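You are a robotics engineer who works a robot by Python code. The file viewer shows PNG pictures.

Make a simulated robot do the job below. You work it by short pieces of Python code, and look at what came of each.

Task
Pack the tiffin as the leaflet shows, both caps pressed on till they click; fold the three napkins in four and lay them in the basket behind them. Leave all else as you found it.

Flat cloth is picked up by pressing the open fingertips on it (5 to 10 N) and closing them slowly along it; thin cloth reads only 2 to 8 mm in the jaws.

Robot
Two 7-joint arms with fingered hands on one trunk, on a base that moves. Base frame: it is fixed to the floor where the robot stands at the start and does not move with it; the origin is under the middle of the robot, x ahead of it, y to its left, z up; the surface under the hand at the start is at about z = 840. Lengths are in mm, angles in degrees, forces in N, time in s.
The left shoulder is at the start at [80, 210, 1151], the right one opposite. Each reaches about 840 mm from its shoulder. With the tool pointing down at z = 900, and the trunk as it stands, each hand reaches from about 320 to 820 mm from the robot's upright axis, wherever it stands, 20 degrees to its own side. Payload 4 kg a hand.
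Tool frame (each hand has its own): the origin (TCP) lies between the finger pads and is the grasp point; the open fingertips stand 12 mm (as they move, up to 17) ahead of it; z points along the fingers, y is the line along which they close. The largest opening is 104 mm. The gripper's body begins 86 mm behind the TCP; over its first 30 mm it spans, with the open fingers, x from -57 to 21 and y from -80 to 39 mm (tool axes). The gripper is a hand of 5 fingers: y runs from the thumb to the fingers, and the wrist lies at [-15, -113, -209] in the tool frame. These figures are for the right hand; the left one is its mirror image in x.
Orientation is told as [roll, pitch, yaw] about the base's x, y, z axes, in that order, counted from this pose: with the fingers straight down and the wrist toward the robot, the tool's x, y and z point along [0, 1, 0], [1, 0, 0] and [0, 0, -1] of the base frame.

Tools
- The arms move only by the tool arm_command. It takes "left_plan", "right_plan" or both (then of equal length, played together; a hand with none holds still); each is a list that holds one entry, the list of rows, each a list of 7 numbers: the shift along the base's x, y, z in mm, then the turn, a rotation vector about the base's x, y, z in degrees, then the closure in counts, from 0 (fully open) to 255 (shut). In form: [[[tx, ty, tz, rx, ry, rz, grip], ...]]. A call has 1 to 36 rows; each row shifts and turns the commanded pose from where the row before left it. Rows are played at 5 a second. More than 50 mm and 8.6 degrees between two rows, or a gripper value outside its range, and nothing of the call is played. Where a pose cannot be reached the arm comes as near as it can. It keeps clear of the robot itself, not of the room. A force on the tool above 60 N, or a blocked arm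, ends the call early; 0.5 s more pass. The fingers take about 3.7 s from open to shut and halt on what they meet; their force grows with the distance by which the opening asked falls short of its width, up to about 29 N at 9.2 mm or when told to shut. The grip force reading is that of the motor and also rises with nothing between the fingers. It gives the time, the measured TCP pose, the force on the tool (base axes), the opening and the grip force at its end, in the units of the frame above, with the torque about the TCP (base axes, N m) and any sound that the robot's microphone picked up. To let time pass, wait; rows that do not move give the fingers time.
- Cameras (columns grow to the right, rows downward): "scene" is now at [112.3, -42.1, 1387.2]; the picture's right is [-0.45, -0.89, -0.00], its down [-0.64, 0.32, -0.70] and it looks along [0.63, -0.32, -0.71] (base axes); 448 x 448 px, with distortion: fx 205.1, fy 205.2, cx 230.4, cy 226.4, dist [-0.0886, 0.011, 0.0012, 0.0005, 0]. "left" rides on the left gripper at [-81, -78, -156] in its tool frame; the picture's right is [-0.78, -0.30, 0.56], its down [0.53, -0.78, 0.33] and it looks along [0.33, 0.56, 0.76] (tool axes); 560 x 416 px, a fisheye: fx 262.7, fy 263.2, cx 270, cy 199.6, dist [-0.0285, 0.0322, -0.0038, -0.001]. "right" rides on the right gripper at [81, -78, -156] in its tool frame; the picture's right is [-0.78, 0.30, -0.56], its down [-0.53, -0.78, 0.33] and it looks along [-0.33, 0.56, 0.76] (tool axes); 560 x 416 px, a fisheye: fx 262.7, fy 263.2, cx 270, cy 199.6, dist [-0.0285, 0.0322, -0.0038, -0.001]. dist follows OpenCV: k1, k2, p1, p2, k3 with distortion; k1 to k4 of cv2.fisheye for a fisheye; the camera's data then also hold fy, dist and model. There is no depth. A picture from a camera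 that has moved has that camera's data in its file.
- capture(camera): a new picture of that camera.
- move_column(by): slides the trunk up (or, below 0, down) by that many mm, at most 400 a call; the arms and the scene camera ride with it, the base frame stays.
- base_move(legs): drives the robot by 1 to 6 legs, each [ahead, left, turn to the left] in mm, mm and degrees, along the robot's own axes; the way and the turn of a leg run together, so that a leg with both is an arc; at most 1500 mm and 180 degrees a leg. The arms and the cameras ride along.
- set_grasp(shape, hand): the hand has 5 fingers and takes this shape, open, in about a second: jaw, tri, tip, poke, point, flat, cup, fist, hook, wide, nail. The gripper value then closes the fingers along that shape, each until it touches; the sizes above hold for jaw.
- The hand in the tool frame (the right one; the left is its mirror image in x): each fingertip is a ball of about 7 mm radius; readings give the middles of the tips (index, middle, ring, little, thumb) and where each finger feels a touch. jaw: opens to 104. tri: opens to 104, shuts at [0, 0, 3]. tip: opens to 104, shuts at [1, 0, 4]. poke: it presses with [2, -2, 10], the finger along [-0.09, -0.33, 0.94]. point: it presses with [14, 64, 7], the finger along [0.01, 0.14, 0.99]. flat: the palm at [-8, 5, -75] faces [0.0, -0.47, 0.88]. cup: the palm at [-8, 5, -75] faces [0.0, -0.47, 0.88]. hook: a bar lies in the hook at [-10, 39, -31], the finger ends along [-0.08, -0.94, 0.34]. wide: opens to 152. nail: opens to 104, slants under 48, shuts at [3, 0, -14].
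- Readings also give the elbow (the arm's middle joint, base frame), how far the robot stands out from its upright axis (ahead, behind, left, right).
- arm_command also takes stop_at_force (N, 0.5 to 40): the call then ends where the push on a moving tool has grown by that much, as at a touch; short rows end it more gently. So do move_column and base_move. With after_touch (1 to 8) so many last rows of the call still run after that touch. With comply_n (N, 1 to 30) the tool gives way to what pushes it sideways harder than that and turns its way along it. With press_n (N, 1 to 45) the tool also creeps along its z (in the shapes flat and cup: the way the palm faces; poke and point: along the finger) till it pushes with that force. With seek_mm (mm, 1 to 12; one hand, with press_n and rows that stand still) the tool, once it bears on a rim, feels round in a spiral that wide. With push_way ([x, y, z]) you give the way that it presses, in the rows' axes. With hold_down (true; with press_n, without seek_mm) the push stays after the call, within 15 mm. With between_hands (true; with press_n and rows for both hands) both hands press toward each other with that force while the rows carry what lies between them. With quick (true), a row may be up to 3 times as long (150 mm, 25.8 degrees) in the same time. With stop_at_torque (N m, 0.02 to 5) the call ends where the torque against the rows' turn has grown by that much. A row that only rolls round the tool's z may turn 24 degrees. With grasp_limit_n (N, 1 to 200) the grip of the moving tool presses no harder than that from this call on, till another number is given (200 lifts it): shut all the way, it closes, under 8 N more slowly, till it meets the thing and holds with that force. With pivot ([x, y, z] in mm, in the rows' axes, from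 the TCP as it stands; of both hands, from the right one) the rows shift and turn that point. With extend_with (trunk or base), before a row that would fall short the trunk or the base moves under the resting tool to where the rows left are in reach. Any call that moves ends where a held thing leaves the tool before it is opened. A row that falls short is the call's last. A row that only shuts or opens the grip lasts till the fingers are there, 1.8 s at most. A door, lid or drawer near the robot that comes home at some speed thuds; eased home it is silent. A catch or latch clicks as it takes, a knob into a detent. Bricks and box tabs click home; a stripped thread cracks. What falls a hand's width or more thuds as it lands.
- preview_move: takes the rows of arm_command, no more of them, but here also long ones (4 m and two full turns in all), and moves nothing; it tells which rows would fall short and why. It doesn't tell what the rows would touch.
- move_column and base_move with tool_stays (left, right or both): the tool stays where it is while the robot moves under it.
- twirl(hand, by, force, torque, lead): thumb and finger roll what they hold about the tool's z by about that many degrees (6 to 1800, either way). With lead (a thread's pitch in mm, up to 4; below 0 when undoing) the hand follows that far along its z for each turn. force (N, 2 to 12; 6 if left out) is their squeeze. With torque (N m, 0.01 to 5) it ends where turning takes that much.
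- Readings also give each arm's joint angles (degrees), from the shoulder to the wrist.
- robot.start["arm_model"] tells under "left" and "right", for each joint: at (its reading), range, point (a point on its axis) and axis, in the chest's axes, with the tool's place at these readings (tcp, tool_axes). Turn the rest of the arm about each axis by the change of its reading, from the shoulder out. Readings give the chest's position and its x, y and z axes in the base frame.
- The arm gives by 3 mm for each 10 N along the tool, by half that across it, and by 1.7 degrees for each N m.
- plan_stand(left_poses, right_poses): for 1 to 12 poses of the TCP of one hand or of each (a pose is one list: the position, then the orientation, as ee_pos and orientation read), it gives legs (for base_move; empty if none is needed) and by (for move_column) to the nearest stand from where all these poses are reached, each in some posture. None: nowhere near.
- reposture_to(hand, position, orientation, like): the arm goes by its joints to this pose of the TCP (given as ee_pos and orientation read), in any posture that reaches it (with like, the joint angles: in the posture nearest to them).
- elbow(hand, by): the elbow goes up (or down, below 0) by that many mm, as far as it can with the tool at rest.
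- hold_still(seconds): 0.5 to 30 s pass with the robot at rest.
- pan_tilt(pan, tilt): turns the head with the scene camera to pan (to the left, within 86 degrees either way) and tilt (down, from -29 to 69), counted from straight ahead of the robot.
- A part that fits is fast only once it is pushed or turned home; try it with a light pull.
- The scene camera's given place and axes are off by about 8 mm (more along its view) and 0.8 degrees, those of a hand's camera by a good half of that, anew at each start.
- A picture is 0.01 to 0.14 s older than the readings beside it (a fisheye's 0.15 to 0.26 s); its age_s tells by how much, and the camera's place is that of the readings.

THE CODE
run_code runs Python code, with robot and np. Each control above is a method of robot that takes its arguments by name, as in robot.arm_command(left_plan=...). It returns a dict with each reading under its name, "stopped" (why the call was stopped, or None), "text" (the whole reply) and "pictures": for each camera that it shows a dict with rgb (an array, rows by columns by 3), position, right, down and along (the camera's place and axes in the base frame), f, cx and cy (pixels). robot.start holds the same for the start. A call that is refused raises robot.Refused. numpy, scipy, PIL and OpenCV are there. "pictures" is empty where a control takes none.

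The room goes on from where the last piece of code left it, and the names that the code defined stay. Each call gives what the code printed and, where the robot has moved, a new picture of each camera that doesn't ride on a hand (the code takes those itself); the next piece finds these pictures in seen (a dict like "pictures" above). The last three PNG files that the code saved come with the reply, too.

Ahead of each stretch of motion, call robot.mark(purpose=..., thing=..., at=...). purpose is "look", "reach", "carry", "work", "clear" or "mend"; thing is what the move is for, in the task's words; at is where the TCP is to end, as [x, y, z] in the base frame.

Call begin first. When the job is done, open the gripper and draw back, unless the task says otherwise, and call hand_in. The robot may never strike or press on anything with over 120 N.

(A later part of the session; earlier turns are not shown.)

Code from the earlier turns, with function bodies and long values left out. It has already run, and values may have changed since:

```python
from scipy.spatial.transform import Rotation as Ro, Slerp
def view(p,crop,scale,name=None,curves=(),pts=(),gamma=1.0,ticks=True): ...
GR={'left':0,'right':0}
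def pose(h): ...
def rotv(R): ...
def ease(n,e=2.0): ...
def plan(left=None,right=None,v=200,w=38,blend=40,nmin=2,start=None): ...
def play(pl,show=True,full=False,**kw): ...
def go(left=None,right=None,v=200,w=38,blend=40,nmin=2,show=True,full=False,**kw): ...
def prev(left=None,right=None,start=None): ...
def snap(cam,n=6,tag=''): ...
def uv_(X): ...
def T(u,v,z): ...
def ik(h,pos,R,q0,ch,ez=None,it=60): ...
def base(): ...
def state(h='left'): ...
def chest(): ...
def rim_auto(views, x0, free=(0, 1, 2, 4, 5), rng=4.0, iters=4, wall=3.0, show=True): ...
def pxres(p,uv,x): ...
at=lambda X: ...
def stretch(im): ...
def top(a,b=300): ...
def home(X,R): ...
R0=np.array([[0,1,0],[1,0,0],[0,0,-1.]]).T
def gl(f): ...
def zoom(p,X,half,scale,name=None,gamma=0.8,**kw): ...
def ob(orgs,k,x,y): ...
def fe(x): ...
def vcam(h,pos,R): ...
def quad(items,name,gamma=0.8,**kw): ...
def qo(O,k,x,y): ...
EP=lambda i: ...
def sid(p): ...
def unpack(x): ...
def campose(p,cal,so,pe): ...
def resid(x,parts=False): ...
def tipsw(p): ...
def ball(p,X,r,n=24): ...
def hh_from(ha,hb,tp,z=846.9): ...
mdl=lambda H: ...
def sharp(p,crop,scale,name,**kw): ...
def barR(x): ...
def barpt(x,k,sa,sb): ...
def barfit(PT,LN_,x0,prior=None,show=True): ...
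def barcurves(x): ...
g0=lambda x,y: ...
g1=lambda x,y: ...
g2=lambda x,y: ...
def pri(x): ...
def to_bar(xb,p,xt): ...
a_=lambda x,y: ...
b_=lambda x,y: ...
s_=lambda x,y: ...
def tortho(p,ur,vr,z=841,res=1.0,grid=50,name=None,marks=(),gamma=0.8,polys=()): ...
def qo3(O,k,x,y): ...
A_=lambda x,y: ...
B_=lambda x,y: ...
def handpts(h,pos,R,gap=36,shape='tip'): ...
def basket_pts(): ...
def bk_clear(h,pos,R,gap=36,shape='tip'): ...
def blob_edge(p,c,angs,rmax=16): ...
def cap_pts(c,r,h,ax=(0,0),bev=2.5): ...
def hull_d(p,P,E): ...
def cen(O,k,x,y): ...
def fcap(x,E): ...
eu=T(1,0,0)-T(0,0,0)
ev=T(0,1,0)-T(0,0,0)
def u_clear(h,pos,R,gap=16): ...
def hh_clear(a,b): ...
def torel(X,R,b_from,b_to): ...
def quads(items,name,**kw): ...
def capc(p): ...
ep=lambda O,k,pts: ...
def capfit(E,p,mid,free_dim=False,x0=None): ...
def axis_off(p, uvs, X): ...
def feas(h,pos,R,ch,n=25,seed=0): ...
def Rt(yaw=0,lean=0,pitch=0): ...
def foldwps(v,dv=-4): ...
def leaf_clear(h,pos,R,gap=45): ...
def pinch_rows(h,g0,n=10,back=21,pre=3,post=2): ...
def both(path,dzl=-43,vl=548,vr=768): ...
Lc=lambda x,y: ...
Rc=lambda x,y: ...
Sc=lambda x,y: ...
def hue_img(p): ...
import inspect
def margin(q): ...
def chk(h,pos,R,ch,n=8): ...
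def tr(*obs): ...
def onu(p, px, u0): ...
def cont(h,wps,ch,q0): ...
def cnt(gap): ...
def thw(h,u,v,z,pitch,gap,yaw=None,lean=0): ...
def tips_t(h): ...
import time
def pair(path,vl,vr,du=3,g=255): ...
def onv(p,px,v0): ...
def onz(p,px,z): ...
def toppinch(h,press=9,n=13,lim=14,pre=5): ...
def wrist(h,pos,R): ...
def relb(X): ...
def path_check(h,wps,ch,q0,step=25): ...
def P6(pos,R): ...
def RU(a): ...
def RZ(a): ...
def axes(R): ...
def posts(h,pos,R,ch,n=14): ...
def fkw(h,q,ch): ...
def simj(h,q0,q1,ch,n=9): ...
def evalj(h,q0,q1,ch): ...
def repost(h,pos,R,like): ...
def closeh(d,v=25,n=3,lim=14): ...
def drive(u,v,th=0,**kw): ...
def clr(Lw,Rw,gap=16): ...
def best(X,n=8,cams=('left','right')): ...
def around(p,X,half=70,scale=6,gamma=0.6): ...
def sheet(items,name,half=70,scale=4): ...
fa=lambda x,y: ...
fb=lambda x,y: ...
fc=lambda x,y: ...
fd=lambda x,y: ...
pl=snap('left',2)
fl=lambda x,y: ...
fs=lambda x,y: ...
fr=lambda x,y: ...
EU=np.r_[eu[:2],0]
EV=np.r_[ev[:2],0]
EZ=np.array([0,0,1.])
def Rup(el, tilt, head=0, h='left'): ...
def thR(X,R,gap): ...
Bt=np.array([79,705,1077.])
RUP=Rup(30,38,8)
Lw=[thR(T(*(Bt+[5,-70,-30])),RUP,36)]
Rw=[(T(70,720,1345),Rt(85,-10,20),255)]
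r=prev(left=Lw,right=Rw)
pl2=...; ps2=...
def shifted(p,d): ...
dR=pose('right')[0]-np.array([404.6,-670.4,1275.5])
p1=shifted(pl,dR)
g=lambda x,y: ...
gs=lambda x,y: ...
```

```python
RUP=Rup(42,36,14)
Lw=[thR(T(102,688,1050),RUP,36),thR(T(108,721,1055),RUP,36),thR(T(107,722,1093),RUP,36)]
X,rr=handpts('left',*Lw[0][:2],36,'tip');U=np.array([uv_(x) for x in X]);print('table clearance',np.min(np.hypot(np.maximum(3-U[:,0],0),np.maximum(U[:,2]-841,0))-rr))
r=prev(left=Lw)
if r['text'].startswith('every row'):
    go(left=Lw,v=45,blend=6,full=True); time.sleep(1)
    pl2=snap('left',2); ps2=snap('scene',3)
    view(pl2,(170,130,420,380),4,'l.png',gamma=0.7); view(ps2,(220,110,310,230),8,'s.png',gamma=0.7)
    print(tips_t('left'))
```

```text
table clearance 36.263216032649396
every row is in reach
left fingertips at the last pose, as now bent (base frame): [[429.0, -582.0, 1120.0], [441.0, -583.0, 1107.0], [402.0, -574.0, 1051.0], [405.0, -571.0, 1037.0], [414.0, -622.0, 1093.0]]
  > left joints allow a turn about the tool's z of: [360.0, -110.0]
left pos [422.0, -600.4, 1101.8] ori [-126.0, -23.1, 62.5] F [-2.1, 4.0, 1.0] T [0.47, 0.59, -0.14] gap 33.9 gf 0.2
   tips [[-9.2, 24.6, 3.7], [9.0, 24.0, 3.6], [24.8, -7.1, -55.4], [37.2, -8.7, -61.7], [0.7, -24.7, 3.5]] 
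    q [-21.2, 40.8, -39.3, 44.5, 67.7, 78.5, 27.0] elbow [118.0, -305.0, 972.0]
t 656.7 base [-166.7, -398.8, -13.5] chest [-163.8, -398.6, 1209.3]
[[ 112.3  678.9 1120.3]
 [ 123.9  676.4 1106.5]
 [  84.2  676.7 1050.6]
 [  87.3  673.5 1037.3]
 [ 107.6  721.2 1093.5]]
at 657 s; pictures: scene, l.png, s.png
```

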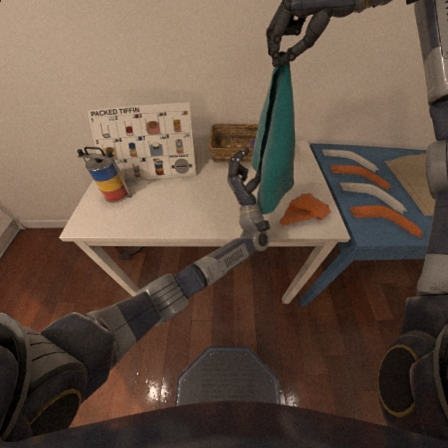

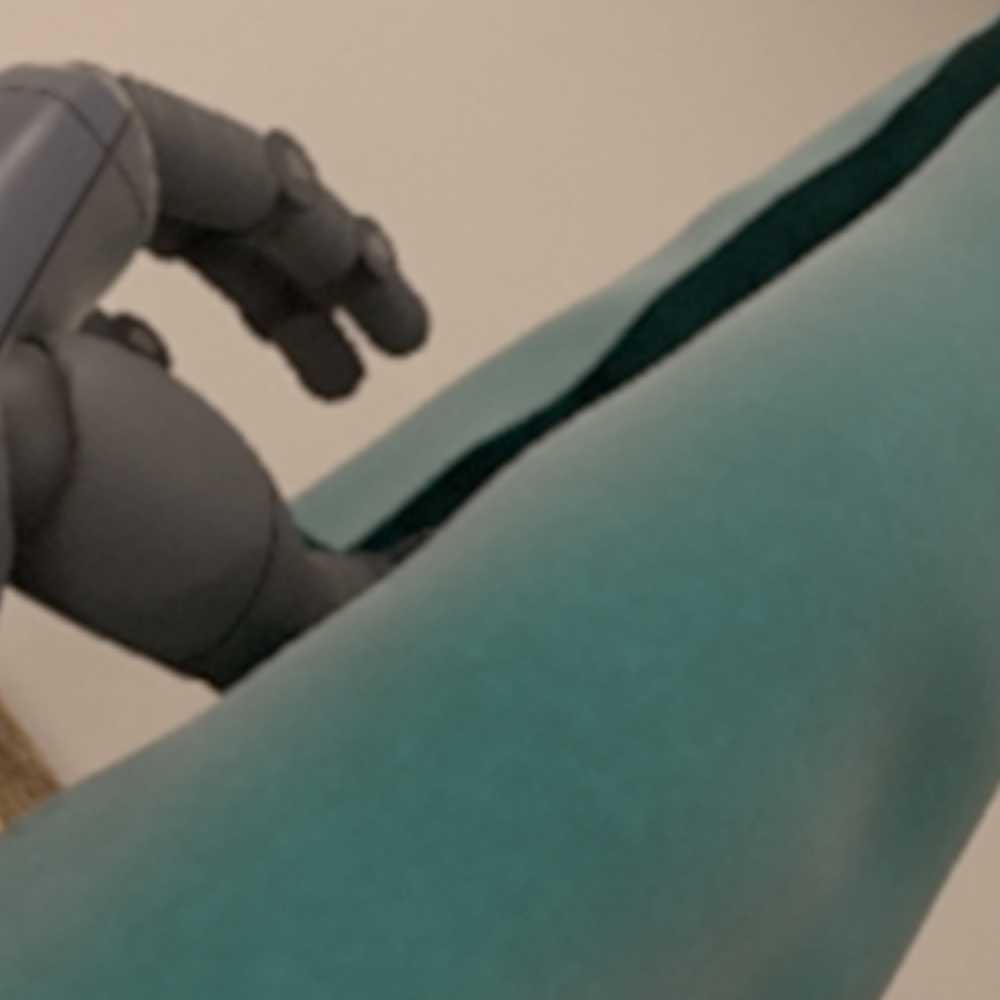

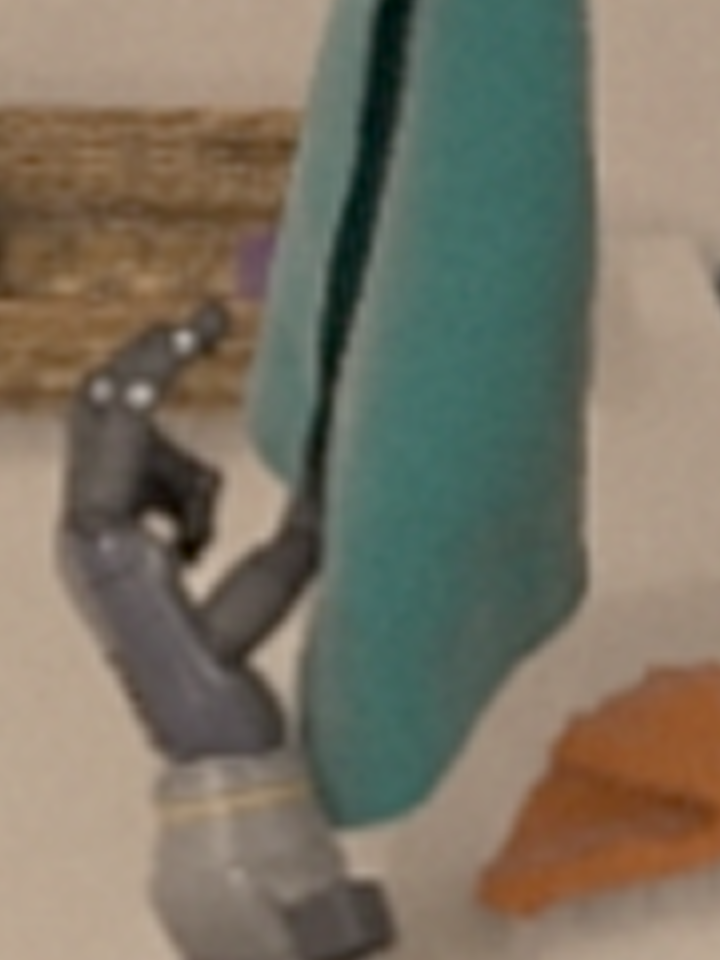

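```python
p_,R_,_=thR(T(105,716,1093),RUP,2)
closeh({'left':[(p_,R_,215)]},v=20)
pl2=snap('left',2); ps2=snap('scene',3)
view(pl2,(170,130,420,380),4,'l.png',gamma=0.7); view(ps2,(220,110,310,230),8,'s.png',gamma=0.7)
print(np.round(uv_(pose('left')[0])),np.round(uv_(pose('right')[0])),np.linalg.norm(pose('left')[0]-pose('right')[0]))
```

```text
> left joints allow a turn about the tool's z of: [360.0, -110.0]
left pos [415.3, -607.6, 1095.0] ori [-126.2, -23.3, 62.3] F [-2.7, 5.3, 1.2] T [0.64, 0.68, -0.23] gap 5.5 gf 14.0
    left_mean force [-2.61, 5.35, 1.12]
   tips [[-7.6, 8.0, 4.7], [9.4, 6.1, 1.1], [25.0, -4.6, -65.8], [37.2, -5.7, -70.4], [-1.2, -3.9, 1.1]] 
    q [-23.0, 41.1, -39.2, 42.4, 67.6, 80.0, 27.8] elbow [116.0, -310.0, 973.0]
t 660.7 base [-166.7, -398.8, -13.5] chest [-163.8, -398.6, 1209.3]
[ 105.  706. 1095.] [  70.  723. 1344.] 252.06052844505416
at 661 s; pictures: scene, l.png, s.png
```

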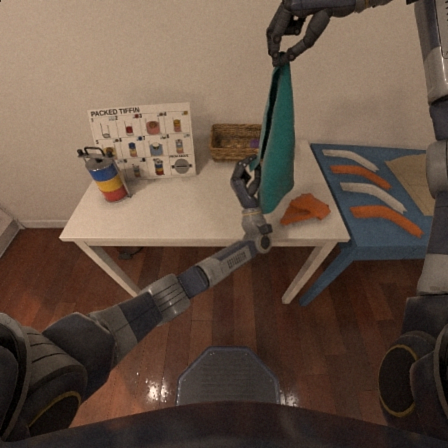

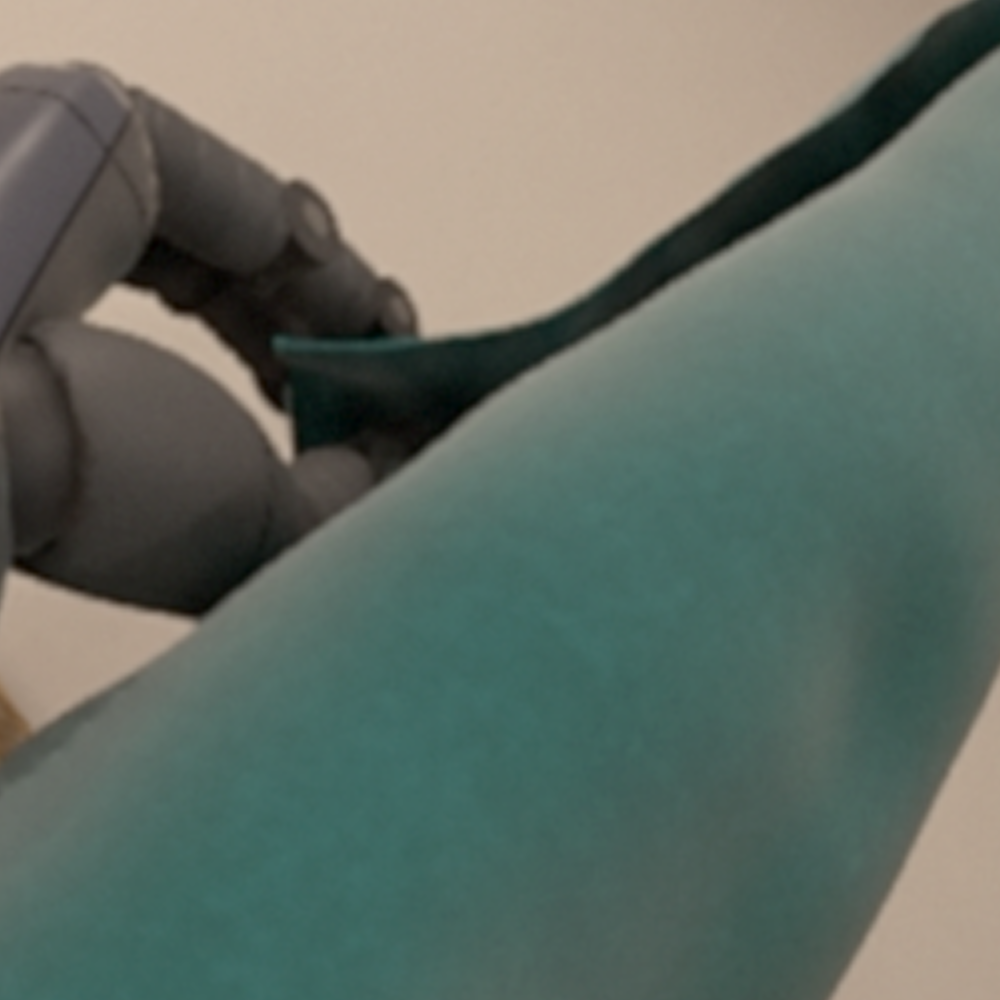

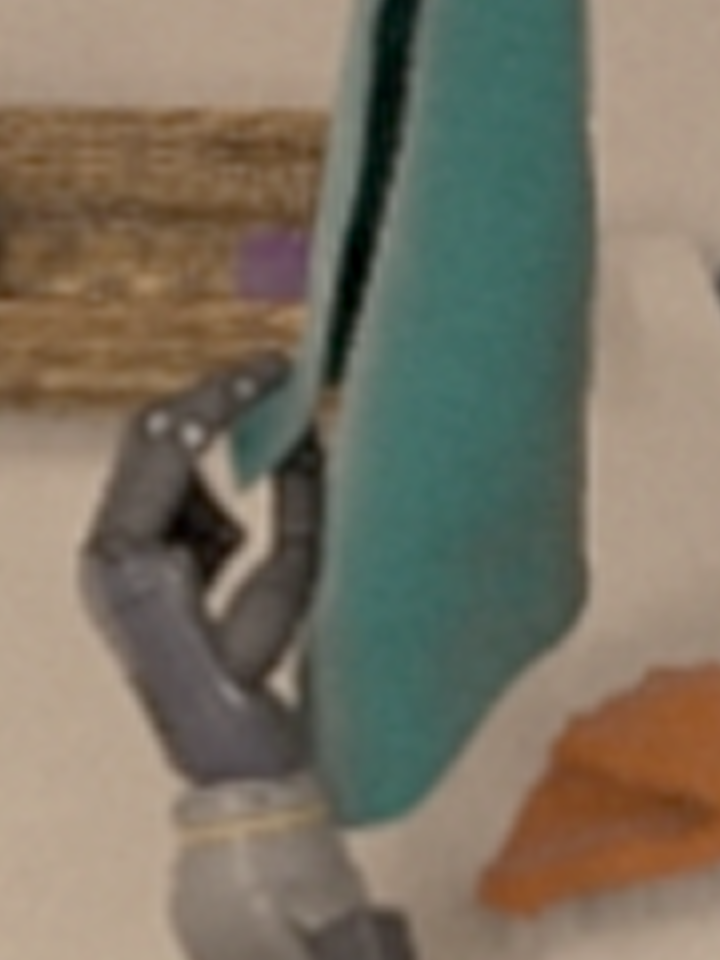

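```python
def slerp(A,B,t): return Ro.from_rotvec(Ro.from_matrix(B@A.T).as_rotvec()*t).as_matrix()@A
RL0,RR0=pose('left')[1],pose('right')[1];RL1,RR1=Rt(-35,0,45),Rt(38,0,45)
Lw=[(T(88,634,1127),slerp(RL0,RL1,0.25),255),(T(58,560,1157),slerp(RL0,RL1,0.62),255),(T(30,528,1175),RL1,255)]
Rw=[(T(62,735,1345),slerp(RR0,RR1,0.25),255),(T(50,760,1295),slerp(RR0,RR1,0.6),255),(T(33,778,1175),RR1,255)]
pl_=plan(Lw,Rw,v=100,w=30,blend=40)
P={h:pose(h)[0]+np.cumsum(np.array(pl_[h])[:,:3],0) for h in pl_};print(np.round(np.linalg.norm(P['left']-P['right'],axis=1)))
def sync(Lw,Rw,v=100,w=30,sub=4):
    # rows with both hands passing their waypoints at the same time, on a smooth curve
    from scipy.interpolate import PchipInterpolator as PI
    W={'left':[(*pose('left'),GR['left'])]+list(Lw),'right':[(*pose('right'),GR['right'])]+list(Rw)}
    dt=[max(max(np.linalg.norm(W[h][k+1][0]-W[h][k][0])/v,np.linalg.norm(rotv(W[h][k+1][1]@W[h][k][1].T))/w,abs(W[h][k+1][2]-W[h][k][2])/65) for h in W) for k in range(len(Lw))]
    tt=np.r_[0,np.cumsum(dt)];n=2
    while ease(n)[1]<tt[-1]: n+=1
    s=np.linspace(0,1,n+1);e=min(0.3,2.5/n);vel=np.clip(np.minimum((s[1:]+s[:-1])/2,1-(s[1:]+s[:-1])/2)/e,0,1);ts=np.r_[0,np.cumsum(vel)];ts=ts/ts[-1]*tt[-1]
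    out={}
    for h in W:
        Pp=PI(tt,np.array([x[0] for x in W[h]]))(ts);G=np.interp(ts,tt,[x[2] for x in W[h]]);Q=[]
        for t in ts:
            k=min(np.searchsorted(tt,t,'right')-1,len(dt)-1);Q.append(slerp(W[h][k][1],W[h][k+1][1],(t-tt[k])/dt[k]))
        out[h]=[[*map(float,Pp[i+1]-Pp[i]),*map(float,rotv(Q[i+1]@Q[i].T)),float(round(G[i+1]))] for i in range(n)]
    return out
pl_=sync(Lw,Rw)
P={h:pose(h)[0]+np.cumsum(np.array(pl_[h])[:,:3],0) for h in pl_};print(np.round(np.linalg.norm(P['left']-P['right'],axis=1)),len(pl_['left']))
def prows(pl_):
    r=robot.preview_move(**{h+'_plan':[rows[:36]] for h,rows in pl_.items()});print(r['text'].split('\n')[0][:260]);return r['text'].startswith('every row')
ok=prows(pl_)
```

```text
[251. 247. 244. 241. 235. 229. 226. 224. 224. 225. 226. 228. 229. 231. 234. 238. 244. 248. 250.]
[246. 242. 243. 243. 247. 250.] 6
every row is in reach
at 661 s; pictures: scene
```

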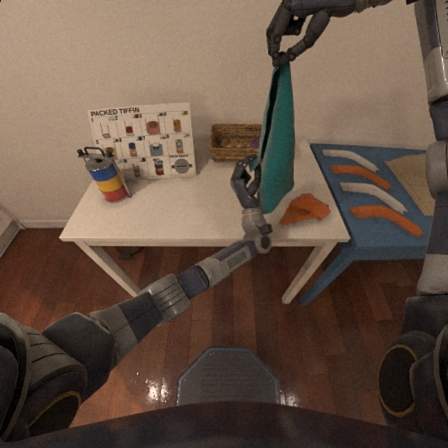

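```python
src=inspect.getsource(sync).replace("while ease(n)[1]<tt[-1]: n+=1","n=max(3,int(np.ceil(tt[-1]*5))+2)")
exec(src)
pl_=sync(Lw,Rw,v=100,w=32); print(len(pl_['left']))
P={h:pose(h)[0]+np.cumsum(np.array(pl_[h])[:,:3],0) for h in pl_};print(np.round(np.linalg.norm(P['left']-P['right'],axis=1)))
if prows(pl_):
    robot.mark(purpose='work',thing='teal napkin, spread it',at=list(map(float,Lw[-1][0])))
    play(pl_,full=True); time.sleep(3)
    pl=snap('left',1); pr=snap('right',1); ps=snap('scene',2)
    view(pl,(0,0,560,416),2,'l.png',gamma=0.8); view(pr,(0,0,560,416),2,'r.png',gamma=0.8); view(ps,(140,70,330,270),4.5,'s.png',gamma=0.8)
```

```text
18
[251. 247. 243. 241. 241. 243. 243. 242. 242. 243. 243. 243. 243. 244. 245. 248. 249. 250.]
every row is in reach
  > left joints allow a turn about the tool's z of: [190.0, -140.0]
  > right joints allow a turn about the tool's z of: [150.0, -180.0]
left pos [383.6, -416.8, 1174.7] ori [-0.5, -45.0, -47.9] F [-0.4, 3.8, 2.5] T [0.21, 0.32, -0.29] gap 5.0 gf 13.7
   tips [[-10.4, 9.4, 4.4], [9.4, 6.1, 1.1], [25.0, -4.6, -65.8], [37.2, -5.7, -70.4], [-1.8, -3.0, -0.5]] 
    q [58.8, 66.8, -65.0, 115.8, 57.5, -41.3, 17.4] elbow [136.0, -3.0, 1083.0]
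right pos [327.3, -658.3, 1174.9] ori [0.4, -44.6, 24.5] F [2.3, 2.8, 1.0] T [-0.14, 0.18, 0.08] gap 3.2 gf 13.9
   tips [[9.8, 6.8, 3.0], [-10.5, 4.7, 2.5], [-25.8, -4.7, -66.3], [-36.8, -4.7, -70.9], [1.5, -2.9, 1.3]] 
    q [61.9, 62.5, -59.2, 111.9, 74.0, -44.9, -2.1] elbow [-87.0, -876.0, 1062.0]
t 665.4 base [-166.7, -398.7, -13.5] chest [-164.5, -397.4, 1209.4]
at 666 s; pictures: scene, l.png, r.png, s.png
```

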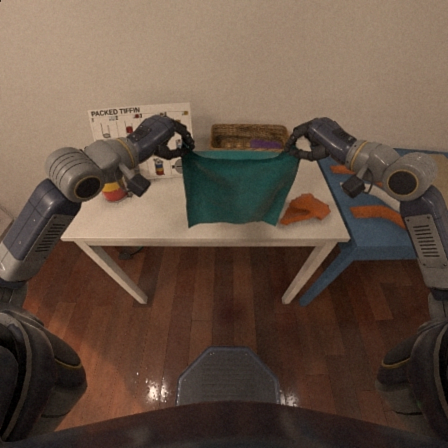

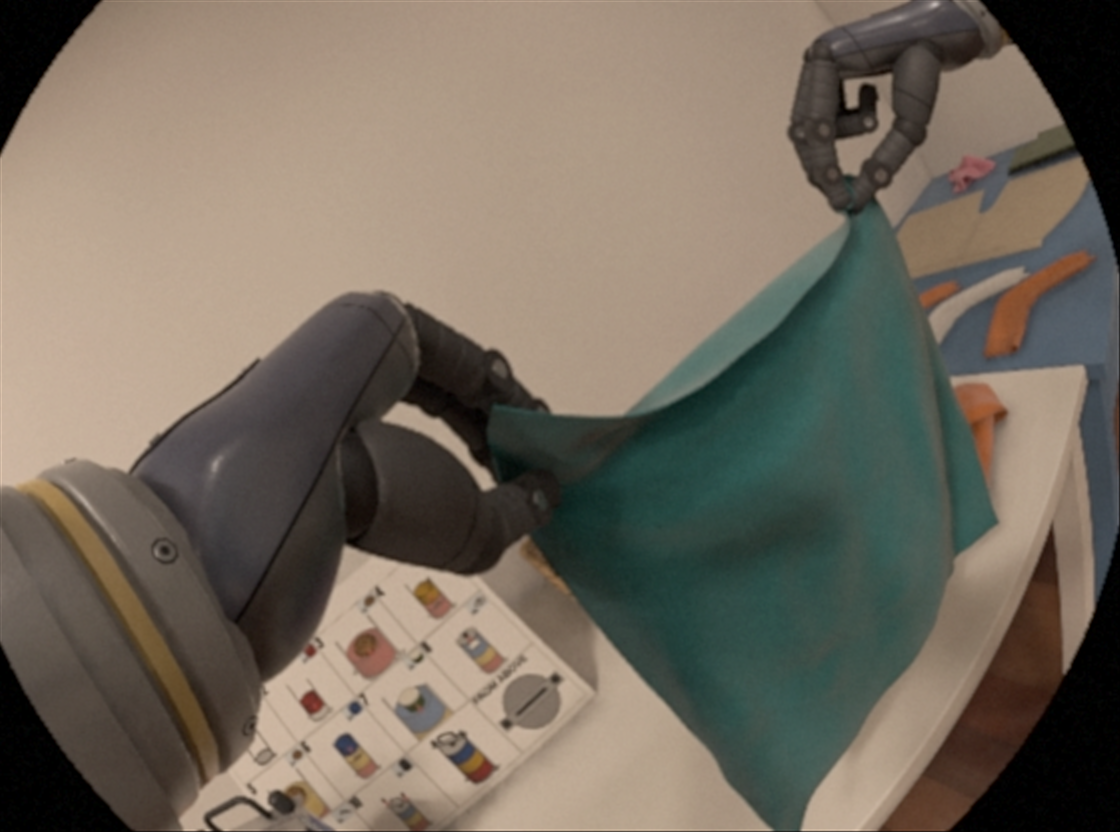

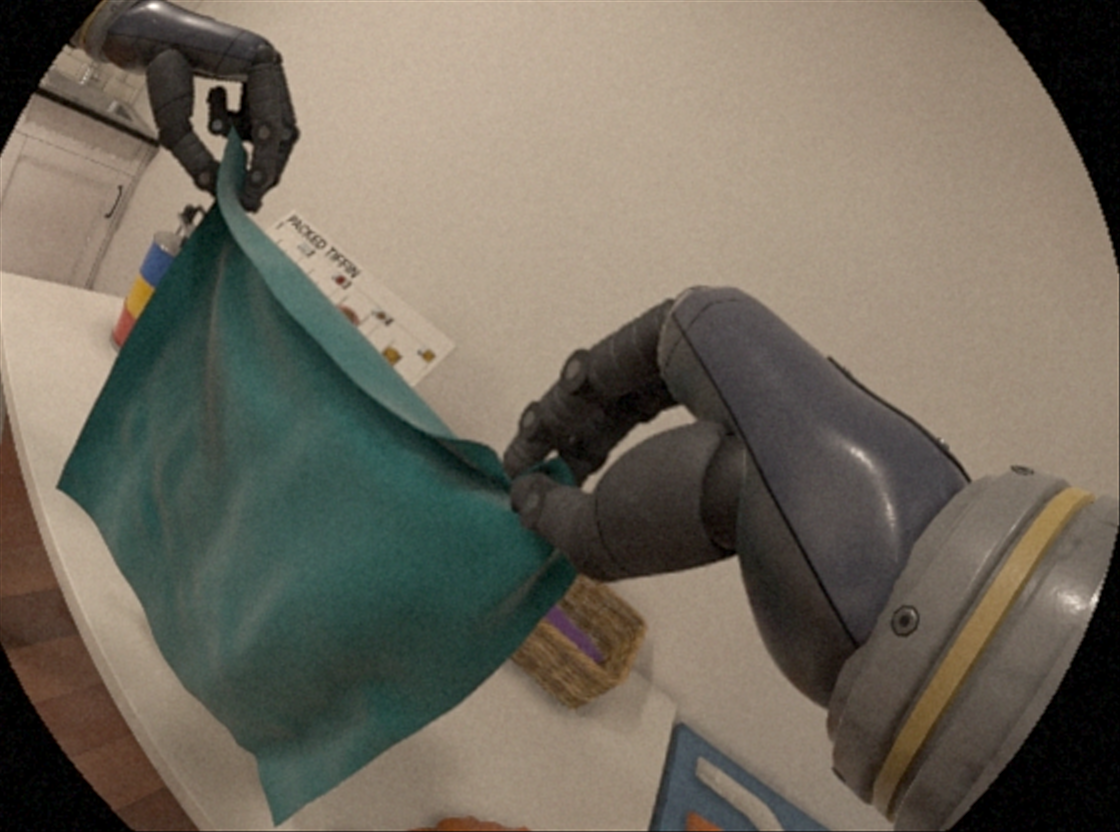

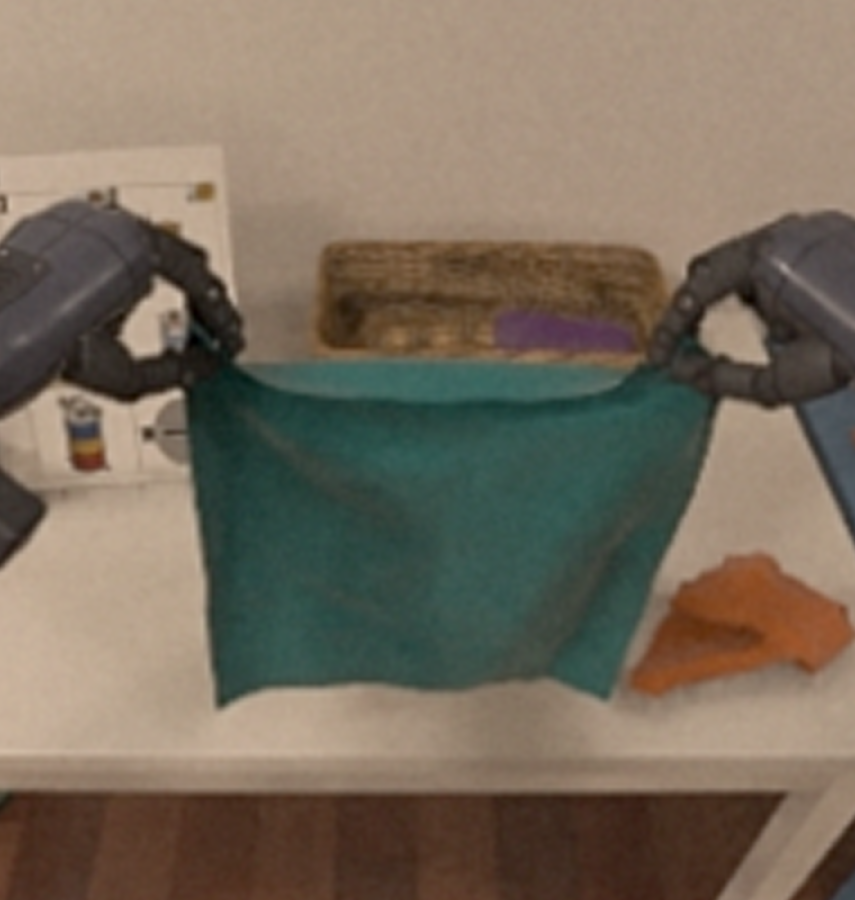

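```python
import inspect
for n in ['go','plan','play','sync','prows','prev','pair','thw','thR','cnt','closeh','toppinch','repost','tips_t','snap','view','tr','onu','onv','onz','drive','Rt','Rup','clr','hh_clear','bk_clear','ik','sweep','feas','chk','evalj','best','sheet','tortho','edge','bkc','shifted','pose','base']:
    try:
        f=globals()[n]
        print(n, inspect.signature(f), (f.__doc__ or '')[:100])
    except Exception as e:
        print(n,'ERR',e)
print(pose('left'),pose('right'),base())
ps=snap('scene',1); pl=snap('left',1); pr=snap('right',1)
view(ps,(0,0,448,448),2,'s.png')
view(pl,(0,0,560,416),2,'l.png')
view(pr,(0,0,560,416),2,'r.png')
```

```text
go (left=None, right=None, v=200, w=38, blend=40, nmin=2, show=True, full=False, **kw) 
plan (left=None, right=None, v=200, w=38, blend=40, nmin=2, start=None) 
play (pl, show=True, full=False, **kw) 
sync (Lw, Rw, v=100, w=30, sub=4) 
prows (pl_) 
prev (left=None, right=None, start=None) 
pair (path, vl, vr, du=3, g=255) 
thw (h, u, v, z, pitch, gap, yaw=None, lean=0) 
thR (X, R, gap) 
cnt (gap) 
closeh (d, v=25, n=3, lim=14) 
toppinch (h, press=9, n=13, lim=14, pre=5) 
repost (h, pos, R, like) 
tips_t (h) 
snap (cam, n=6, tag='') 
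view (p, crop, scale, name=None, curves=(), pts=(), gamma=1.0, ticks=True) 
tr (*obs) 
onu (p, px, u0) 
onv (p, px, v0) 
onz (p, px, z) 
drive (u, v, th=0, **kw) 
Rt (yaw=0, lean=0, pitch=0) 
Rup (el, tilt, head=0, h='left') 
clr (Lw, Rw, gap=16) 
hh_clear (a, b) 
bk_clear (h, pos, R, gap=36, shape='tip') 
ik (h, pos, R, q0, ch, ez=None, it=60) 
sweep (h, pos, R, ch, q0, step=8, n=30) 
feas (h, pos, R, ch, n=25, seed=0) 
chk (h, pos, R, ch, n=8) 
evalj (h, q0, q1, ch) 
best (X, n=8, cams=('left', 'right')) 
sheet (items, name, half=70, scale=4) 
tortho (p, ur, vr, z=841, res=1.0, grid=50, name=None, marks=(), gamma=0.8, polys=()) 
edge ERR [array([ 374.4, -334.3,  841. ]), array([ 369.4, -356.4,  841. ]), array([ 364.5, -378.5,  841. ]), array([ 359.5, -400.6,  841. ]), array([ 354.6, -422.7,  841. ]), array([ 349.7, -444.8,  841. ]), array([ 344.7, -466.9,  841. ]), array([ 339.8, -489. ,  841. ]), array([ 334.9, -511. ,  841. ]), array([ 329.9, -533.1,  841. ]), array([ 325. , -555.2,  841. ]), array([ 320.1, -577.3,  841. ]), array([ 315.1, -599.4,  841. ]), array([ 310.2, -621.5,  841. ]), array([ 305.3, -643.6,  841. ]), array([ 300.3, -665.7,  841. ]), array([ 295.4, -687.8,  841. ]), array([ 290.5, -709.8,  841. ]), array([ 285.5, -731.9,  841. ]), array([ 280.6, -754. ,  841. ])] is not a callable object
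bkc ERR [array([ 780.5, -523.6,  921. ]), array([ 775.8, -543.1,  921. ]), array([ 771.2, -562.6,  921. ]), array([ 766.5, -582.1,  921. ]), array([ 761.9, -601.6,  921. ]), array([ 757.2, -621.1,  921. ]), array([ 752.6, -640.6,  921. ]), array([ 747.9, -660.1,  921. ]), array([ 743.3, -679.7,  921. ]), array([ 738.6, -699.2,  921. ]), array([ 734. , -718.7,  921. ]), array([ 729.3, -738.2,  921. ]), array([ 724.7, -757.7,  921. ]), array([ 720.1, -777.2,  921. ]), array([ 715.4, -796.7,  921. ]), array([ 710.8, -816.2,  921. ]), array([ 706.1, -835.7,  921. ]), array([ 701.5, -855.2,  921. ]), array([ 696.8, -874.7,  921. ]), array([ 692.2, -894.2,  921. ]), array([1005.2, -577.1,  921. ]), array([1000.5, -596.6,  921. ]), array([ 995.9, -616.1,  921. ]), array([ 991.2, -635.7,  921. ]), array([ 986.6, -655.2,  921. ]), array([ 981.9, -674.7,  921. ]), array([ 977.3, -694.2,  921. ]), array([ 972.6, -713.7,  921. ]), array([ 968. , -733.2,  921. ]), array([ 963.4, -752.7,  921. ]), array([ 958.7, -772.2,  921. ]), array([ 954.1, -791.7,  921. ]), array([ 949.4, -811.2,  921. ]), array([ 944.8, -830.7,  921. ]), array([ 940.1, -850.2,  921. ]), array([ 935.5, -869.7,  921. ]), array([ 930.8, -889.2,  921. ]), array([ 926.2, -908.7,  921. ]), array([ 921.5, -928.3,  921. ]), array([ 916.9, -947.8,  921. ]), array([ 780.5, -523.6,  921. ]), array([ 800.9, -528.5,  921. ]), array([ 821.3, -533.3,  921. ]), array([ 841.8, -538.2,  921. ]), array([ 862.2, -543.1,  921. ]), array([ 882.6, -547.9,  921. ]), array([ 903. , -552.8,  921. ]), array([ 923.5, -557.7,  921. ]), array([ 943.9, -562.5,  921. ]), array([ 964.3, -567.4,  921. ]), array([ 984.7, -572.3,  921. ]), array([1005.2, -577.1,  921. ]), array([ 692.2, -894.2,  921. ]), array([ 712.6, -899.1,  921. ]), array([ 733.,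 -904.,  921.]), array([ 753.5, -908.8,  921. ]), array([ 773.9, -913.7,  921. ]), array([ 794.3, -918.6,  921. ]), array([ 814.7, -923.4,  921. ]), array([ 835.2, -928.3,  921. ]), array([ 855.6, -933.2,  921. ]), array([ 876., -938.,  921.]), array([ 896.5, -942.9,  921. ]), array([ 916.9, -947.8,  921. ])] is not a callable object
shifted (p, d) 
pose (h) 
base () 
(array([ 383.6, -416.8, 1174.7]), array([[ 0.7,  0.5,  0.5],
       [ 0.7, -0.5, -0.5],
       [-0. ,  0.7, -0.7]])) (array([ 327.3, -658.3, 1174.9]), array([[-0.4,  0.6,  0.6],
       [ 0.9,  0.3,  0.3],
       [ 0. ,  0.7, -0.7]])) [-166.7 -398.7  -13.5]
at 666 s; pictures: s.png, l.png, r.png
```

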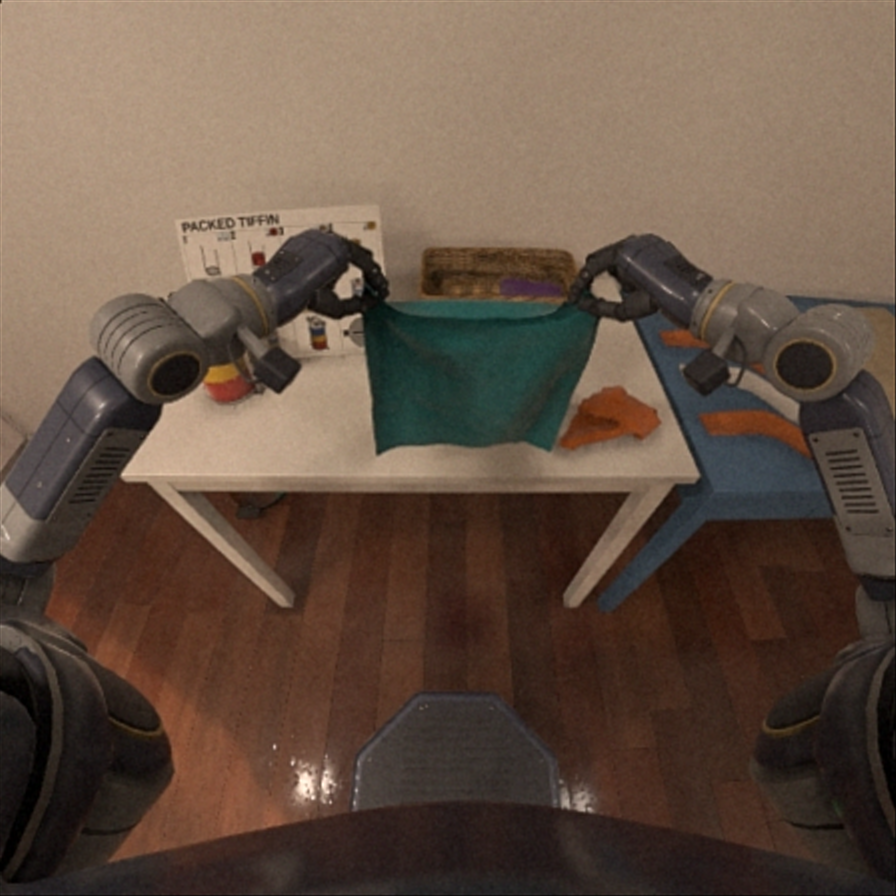

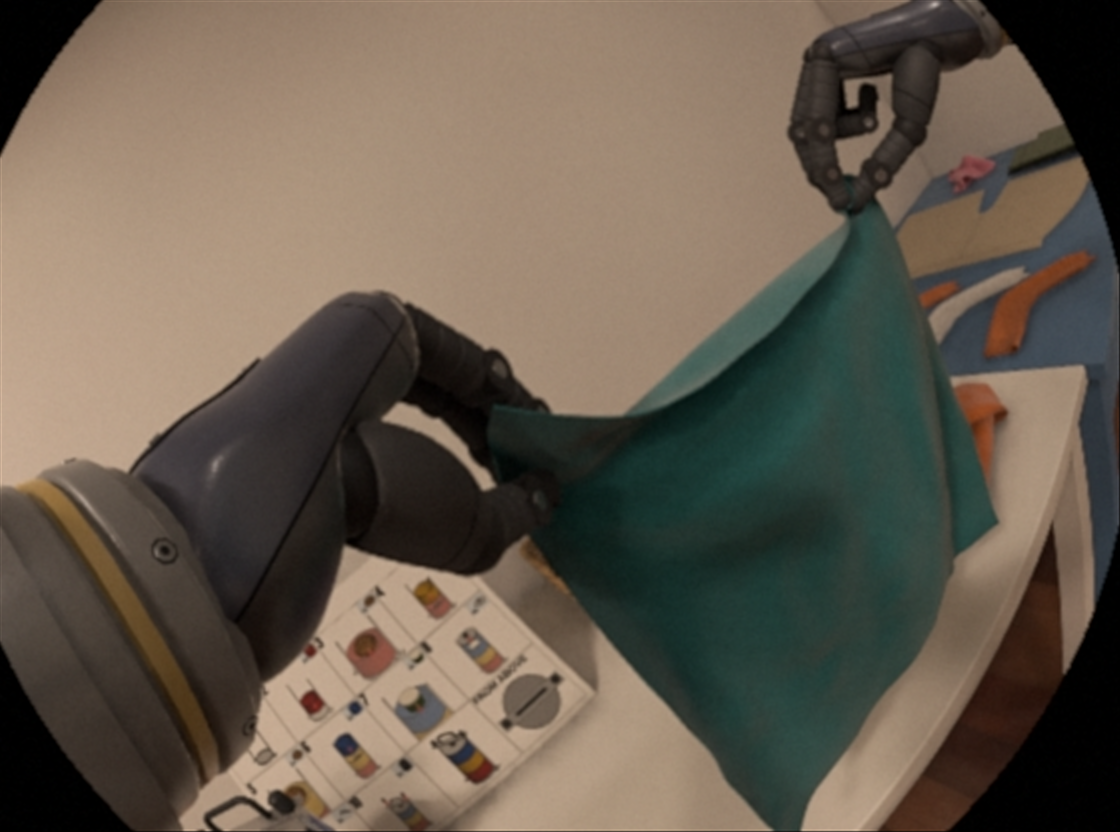

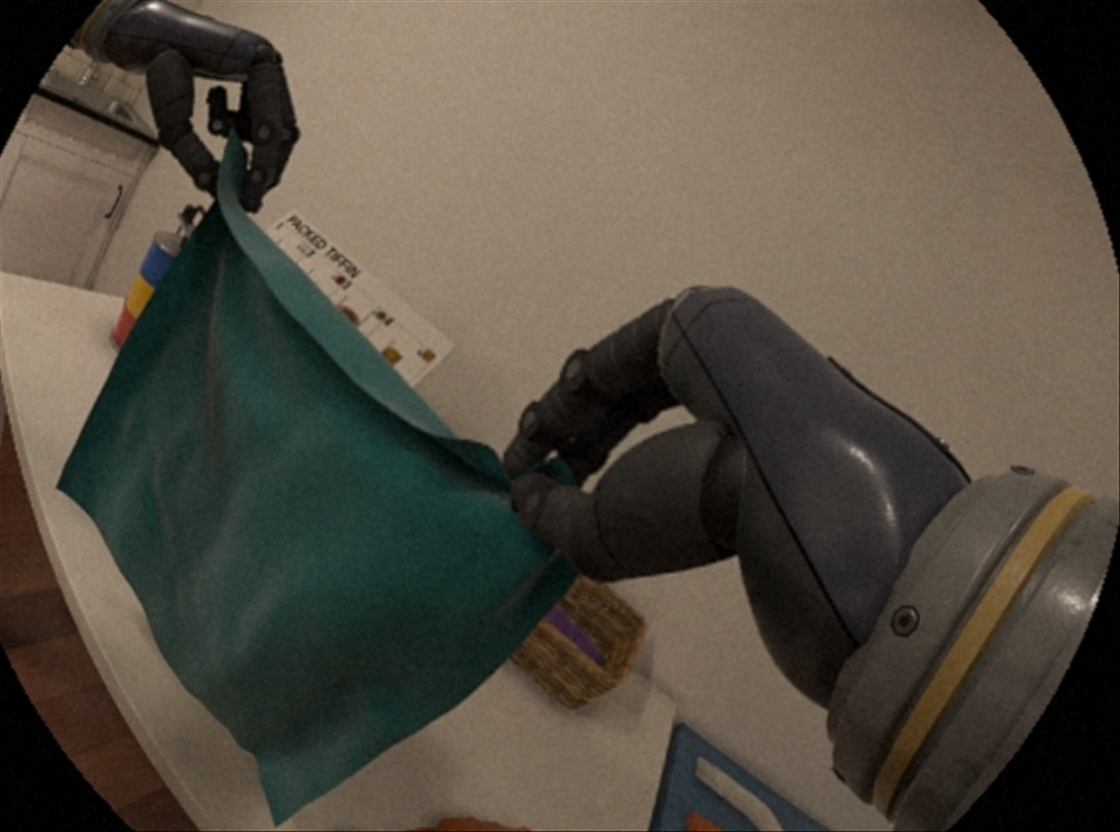

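```python
A=lambda x,y:(x/2,y/2)
print('right bottom',tr((pl,A(999,522)),(pr,A(276,827)),(ps,A(551,451))))
print('left bottom',tr((pl,A(790,835)),(pr,A(56,487)),(ps,A(377,454))))
print('left tip',tr((pl,A(494,405)),(pr,A(233,130))))
print(tips_t('left'),tips_t('right'))
import dis
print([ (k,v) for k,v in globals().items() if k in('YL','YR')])
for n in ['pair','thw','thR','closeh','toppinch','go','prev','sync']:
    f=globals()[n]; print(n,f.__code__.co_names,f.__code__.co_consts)
```

```text
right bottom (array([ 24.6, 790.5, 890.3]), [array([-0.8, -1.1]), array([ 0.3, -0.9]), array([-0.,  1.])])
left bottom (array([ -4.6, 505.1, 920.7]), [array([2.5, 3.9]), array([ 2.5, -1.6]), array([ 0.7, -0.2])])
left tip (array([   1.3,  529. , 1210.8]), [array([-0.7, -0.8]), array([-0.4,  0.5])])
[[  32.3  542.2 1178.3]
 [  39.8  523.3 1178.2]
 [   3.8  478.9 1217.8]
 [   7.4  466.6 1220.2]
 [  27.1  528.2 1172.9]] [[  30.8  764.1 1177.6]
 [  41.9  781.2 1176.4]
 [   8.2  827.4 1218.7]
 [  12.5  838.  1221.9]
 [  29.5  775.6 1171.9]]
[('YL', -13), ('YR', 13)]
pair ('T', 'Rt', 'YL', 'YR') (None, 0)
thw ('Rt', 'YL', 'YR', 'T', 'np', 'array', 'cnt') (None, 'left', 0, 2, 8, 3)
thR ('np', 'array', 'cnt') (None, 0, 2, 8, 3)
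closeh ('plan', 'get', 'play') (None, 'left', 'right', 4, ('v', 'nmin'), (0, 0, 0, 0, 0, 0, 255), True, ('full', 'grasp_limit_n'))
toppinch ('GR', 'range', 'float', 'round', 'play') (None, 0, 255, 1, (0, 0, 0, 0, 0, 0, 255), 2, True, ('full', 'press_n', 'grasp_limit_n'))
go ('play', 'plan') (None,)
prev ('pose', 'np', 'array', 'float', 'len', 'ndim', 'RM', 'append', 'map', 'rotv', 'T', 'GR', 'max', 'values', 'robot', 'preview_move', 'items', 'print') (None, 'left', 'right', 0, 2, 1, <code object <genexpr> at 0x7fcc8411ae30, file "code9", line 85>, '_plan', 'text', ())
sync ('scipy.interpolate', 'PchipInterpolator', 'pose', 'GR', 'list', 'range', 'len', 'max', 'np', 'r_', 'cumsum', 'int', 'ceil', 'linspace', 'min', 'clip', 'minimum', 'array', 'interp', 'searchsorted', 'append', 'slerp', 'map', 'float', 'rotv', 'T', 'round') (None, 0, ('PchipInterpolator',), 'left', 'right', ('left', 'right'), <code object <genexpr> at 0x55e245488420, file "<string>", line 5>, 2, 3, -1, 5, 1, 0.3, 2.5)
at 666 s; pictures: none, as the robot has not moved
```

```python
ref=[(-44,1145,45,0),(-40,1103,45,0),(20,1099,45,5),(83,1073,43,15),(132,1060,40,25),(137,1020,38,15),(124,991,38,0),(52,939,42,-35),(-2,885,52,-65),(-18,853,57,-88)]
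def f1(ref,DL,DR,vl,vr,yl,yr):
    Lw=[];Rw=[]
    for i,(u,z,p,th) in enumerate(ref):
        s,c=np.sin(np.radians(th)),np.cos(np.radians(th))
        a=yl[i] if np.ndim(yl) else yl; b=yr[i] if np.ndim(yr) else yr
        Lw.append((T(u-DL*s,vl,z-DL*c),Rt(a,0,p),255)); Rw.append((T(u-DR*s,vr,z-DR*c),Rt(b,0,p),255))
    return Lw,Rw
yl=[-33,-32,-30,-28,-26,-25,-25,-25,-25,-25]; yr=[-y for y in yl]
Lw,Rw=f1(ref,37,11,522,770,yl,yr)
r=prev(left=Lw,right=Rw)
ch=chest()
for h,W,q in(('left',Lw,[59,67,-65,116,58,-41,17]),('right',Rw,[62,63,-59,112,74,-45,-2])):
    q=np.array(q,float)
    for w in W:
        out=ik(h,w[0],w[1],q,ch)
        print(h,np.round(uv_(w[0])),out)
        q=np.array(out[0]) if isinstance(out,tuple) else np.array(out)
```

```text
every row is in reach
left fingertips at the last pose, as now bent (base frame): [[374.0, -421.0, 857.0], [383.0, -404.0, 856.0], [344.0, -353.0, 884.0], [349.0, -341.0, 886.0], [371.0, -409.0, 849.0]]
right fingertips at the last pose, as now bent (base frame): [[296.0, -634.0, 857.0], [299.0, -653.0, 855.0], [240.0, -681.0, 885.0], [238.0, -693.0, 887.0], [291.0, -642.0, 850.0]]
left [ -44.  522. 1108.] (array([ 76.6,  49.8, -81.3, 131.5,  45.4, -40.3,  14. ]), np.float64(0.03345925523242932))
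left [ -40.  522. 1066.] (array([ 83.4,  43.2, -92.5, 129.2,  40.7, -34.3,   7.9]), np.float64(0.00020590308449234713))
left [  17.  522. 1062.] (array([ 69.4,  42.8, -82.1, 118.8,  38.1, -34.4,   9.3]), np.float64(0.0001866151156356305))
left [  73.  522. 1037.] (array([ 58.4,  44.6, -76.5, 106.5,  35.9, -31.7,  10.5]), np.float64(0.0001277404129372352))
left [ 116.  522. 1026.] (array([ 49.2,  48.5, -71.3,  97. ,  34.9, -32.5,  13.1]), np.float64(9.999750310041892e-05))
left [127. 522. 984.] (array([ 47.8,  45.7, -72.8,  91.7,  32.5, -29.2,  12.2]), np.float64(0.026319920619479506))
left [124. 522. 954.] (array([ 49.4,  42.4, -75.3,  89.7,  31.4, -25. ,  10.2]), np.float64(0.010967273279385388))
left [ 73. 522. 909.] (array([ 66.5,  30.9, -90.2,  94.4,  28.2, -14.8,   2.8]), np.float64(0.03318009493832073))
left [ 32. 522. 869.] (array([  86.6,   28.4, -114.6,   90.3,   27.9,   10.1,   -1.8]), np.float64(0.0002113744272202962))
left [ 19. 522. 852.] (array([  89.7,   28. , -120.8,   84.8,   27. ,   22.6,   -1.8]), np.float64(0.000162019957183366))
right [ -44.  770. 1134.] (array([ 76.2,  48.6, -69.8, 131.1,  57.7, -47.2,   5.8]), np.float64(0.03888630521078323))
right [ -40.  770. 1092.] (array([ 83. ,  39.9, -80.5, 129.8,  54. , -42.9,  -2.8]), np.float64(0.0003005761644952878))
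right [  19.  770. 1088.] (array([ 68.9,  42.5, -72.8, 119.1,  48.8, -40.2,   0.9]), np.float64(0.00012578001042900968))
right [  80.  770. 1062.] (array([ 58.2,  45.5, -69.2, 106.1,  45.7, -35.9,   2.1]), np.float64(0.00015105570342949495))
right [ 127.  770. 1050.] (array([ 49.2,  50.2, -65.5,  95.6,  43.9, -35.4,   5. ]), np.float64(0.00013028889132753456))
right [ 134.  770. 1009.] (array([ 48.6,  47. , -67.4,  91.9,  41.4, -32.7,   3.8]), np.float64(0.01425742826183327))
right [124. 770. 980.] (array([ 51.5,  42.7, -70.6,  92.1,  40.4, -29.6,   1.1]), np.float64(0.01614858696929458))
right [ 58. 770. 930.] (array([ 75. ,  29.4, -90.7, 100. ,  42.2, -19.8, -12.6]), np.float64(0.00029602463637189375))
right [  8. 770. 880.] (array([  91. ,   38. , -123.1,   95.7,   50.8,   14.6,  -17.8]), np.float64(0.013041025981483392))
right [ -7. 770. 853.] (array([  89.5,   39.3, -130.4,   88.4,   48.4,   30.7,  -14.4]), np.float64(0.00045862306745739516))
at 666 s; pictures: scene
```

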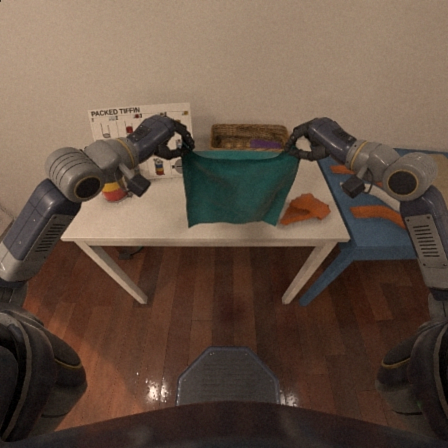

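```python
robot.mark(purpose="work",thing="teal napkin (first fold)",at=[float(x) for x in Rw[3][0]])
pl_=sync(Lw[:4],Rw[:4],v=90,w=25)
r=play(pl_)
ps=snap('scene',1); pl=snap('left',1); pr=snap('right',1)
view(ps,(120,120,340,300),4,'s.png')
view(pl,(0,0,560,416),2,'l.png')
view(pr,(0,0,560,416),2,'r.png')
print(uv_(pose('left')[0]),uv_(pose('right')[0]))
```

```text
> left joints allow a turn about the tool's z of: [20.0, -120.0]
  > right joints allow a turn about the tool's z of: [120.0, -190.0]
left pos [426.6, -420.6, 1037.3] ori [0.2, -43.0, -42.0] F [-1.0, 1.6, 2.4] T [0.09, 0.31, 0.0] gap 4.3 gf 14.0
right pos [376.2, -664.1, 1062.1] ori [0.1, -43.2, 14.5] F [-0.1, 3.8, 1.0] T [-0.45, 0.18, -0.14] gap 3.2 gf 14.1
t 670.3 base [-166.7, -398.7, -13.5] chest [-164.6, -397.3, 1209.1]
[  72.9  521.8 1037.3] [  80.3  770.4 1062.1]
at 671 s; pictures: scene, s.png, l.png, r.png
```

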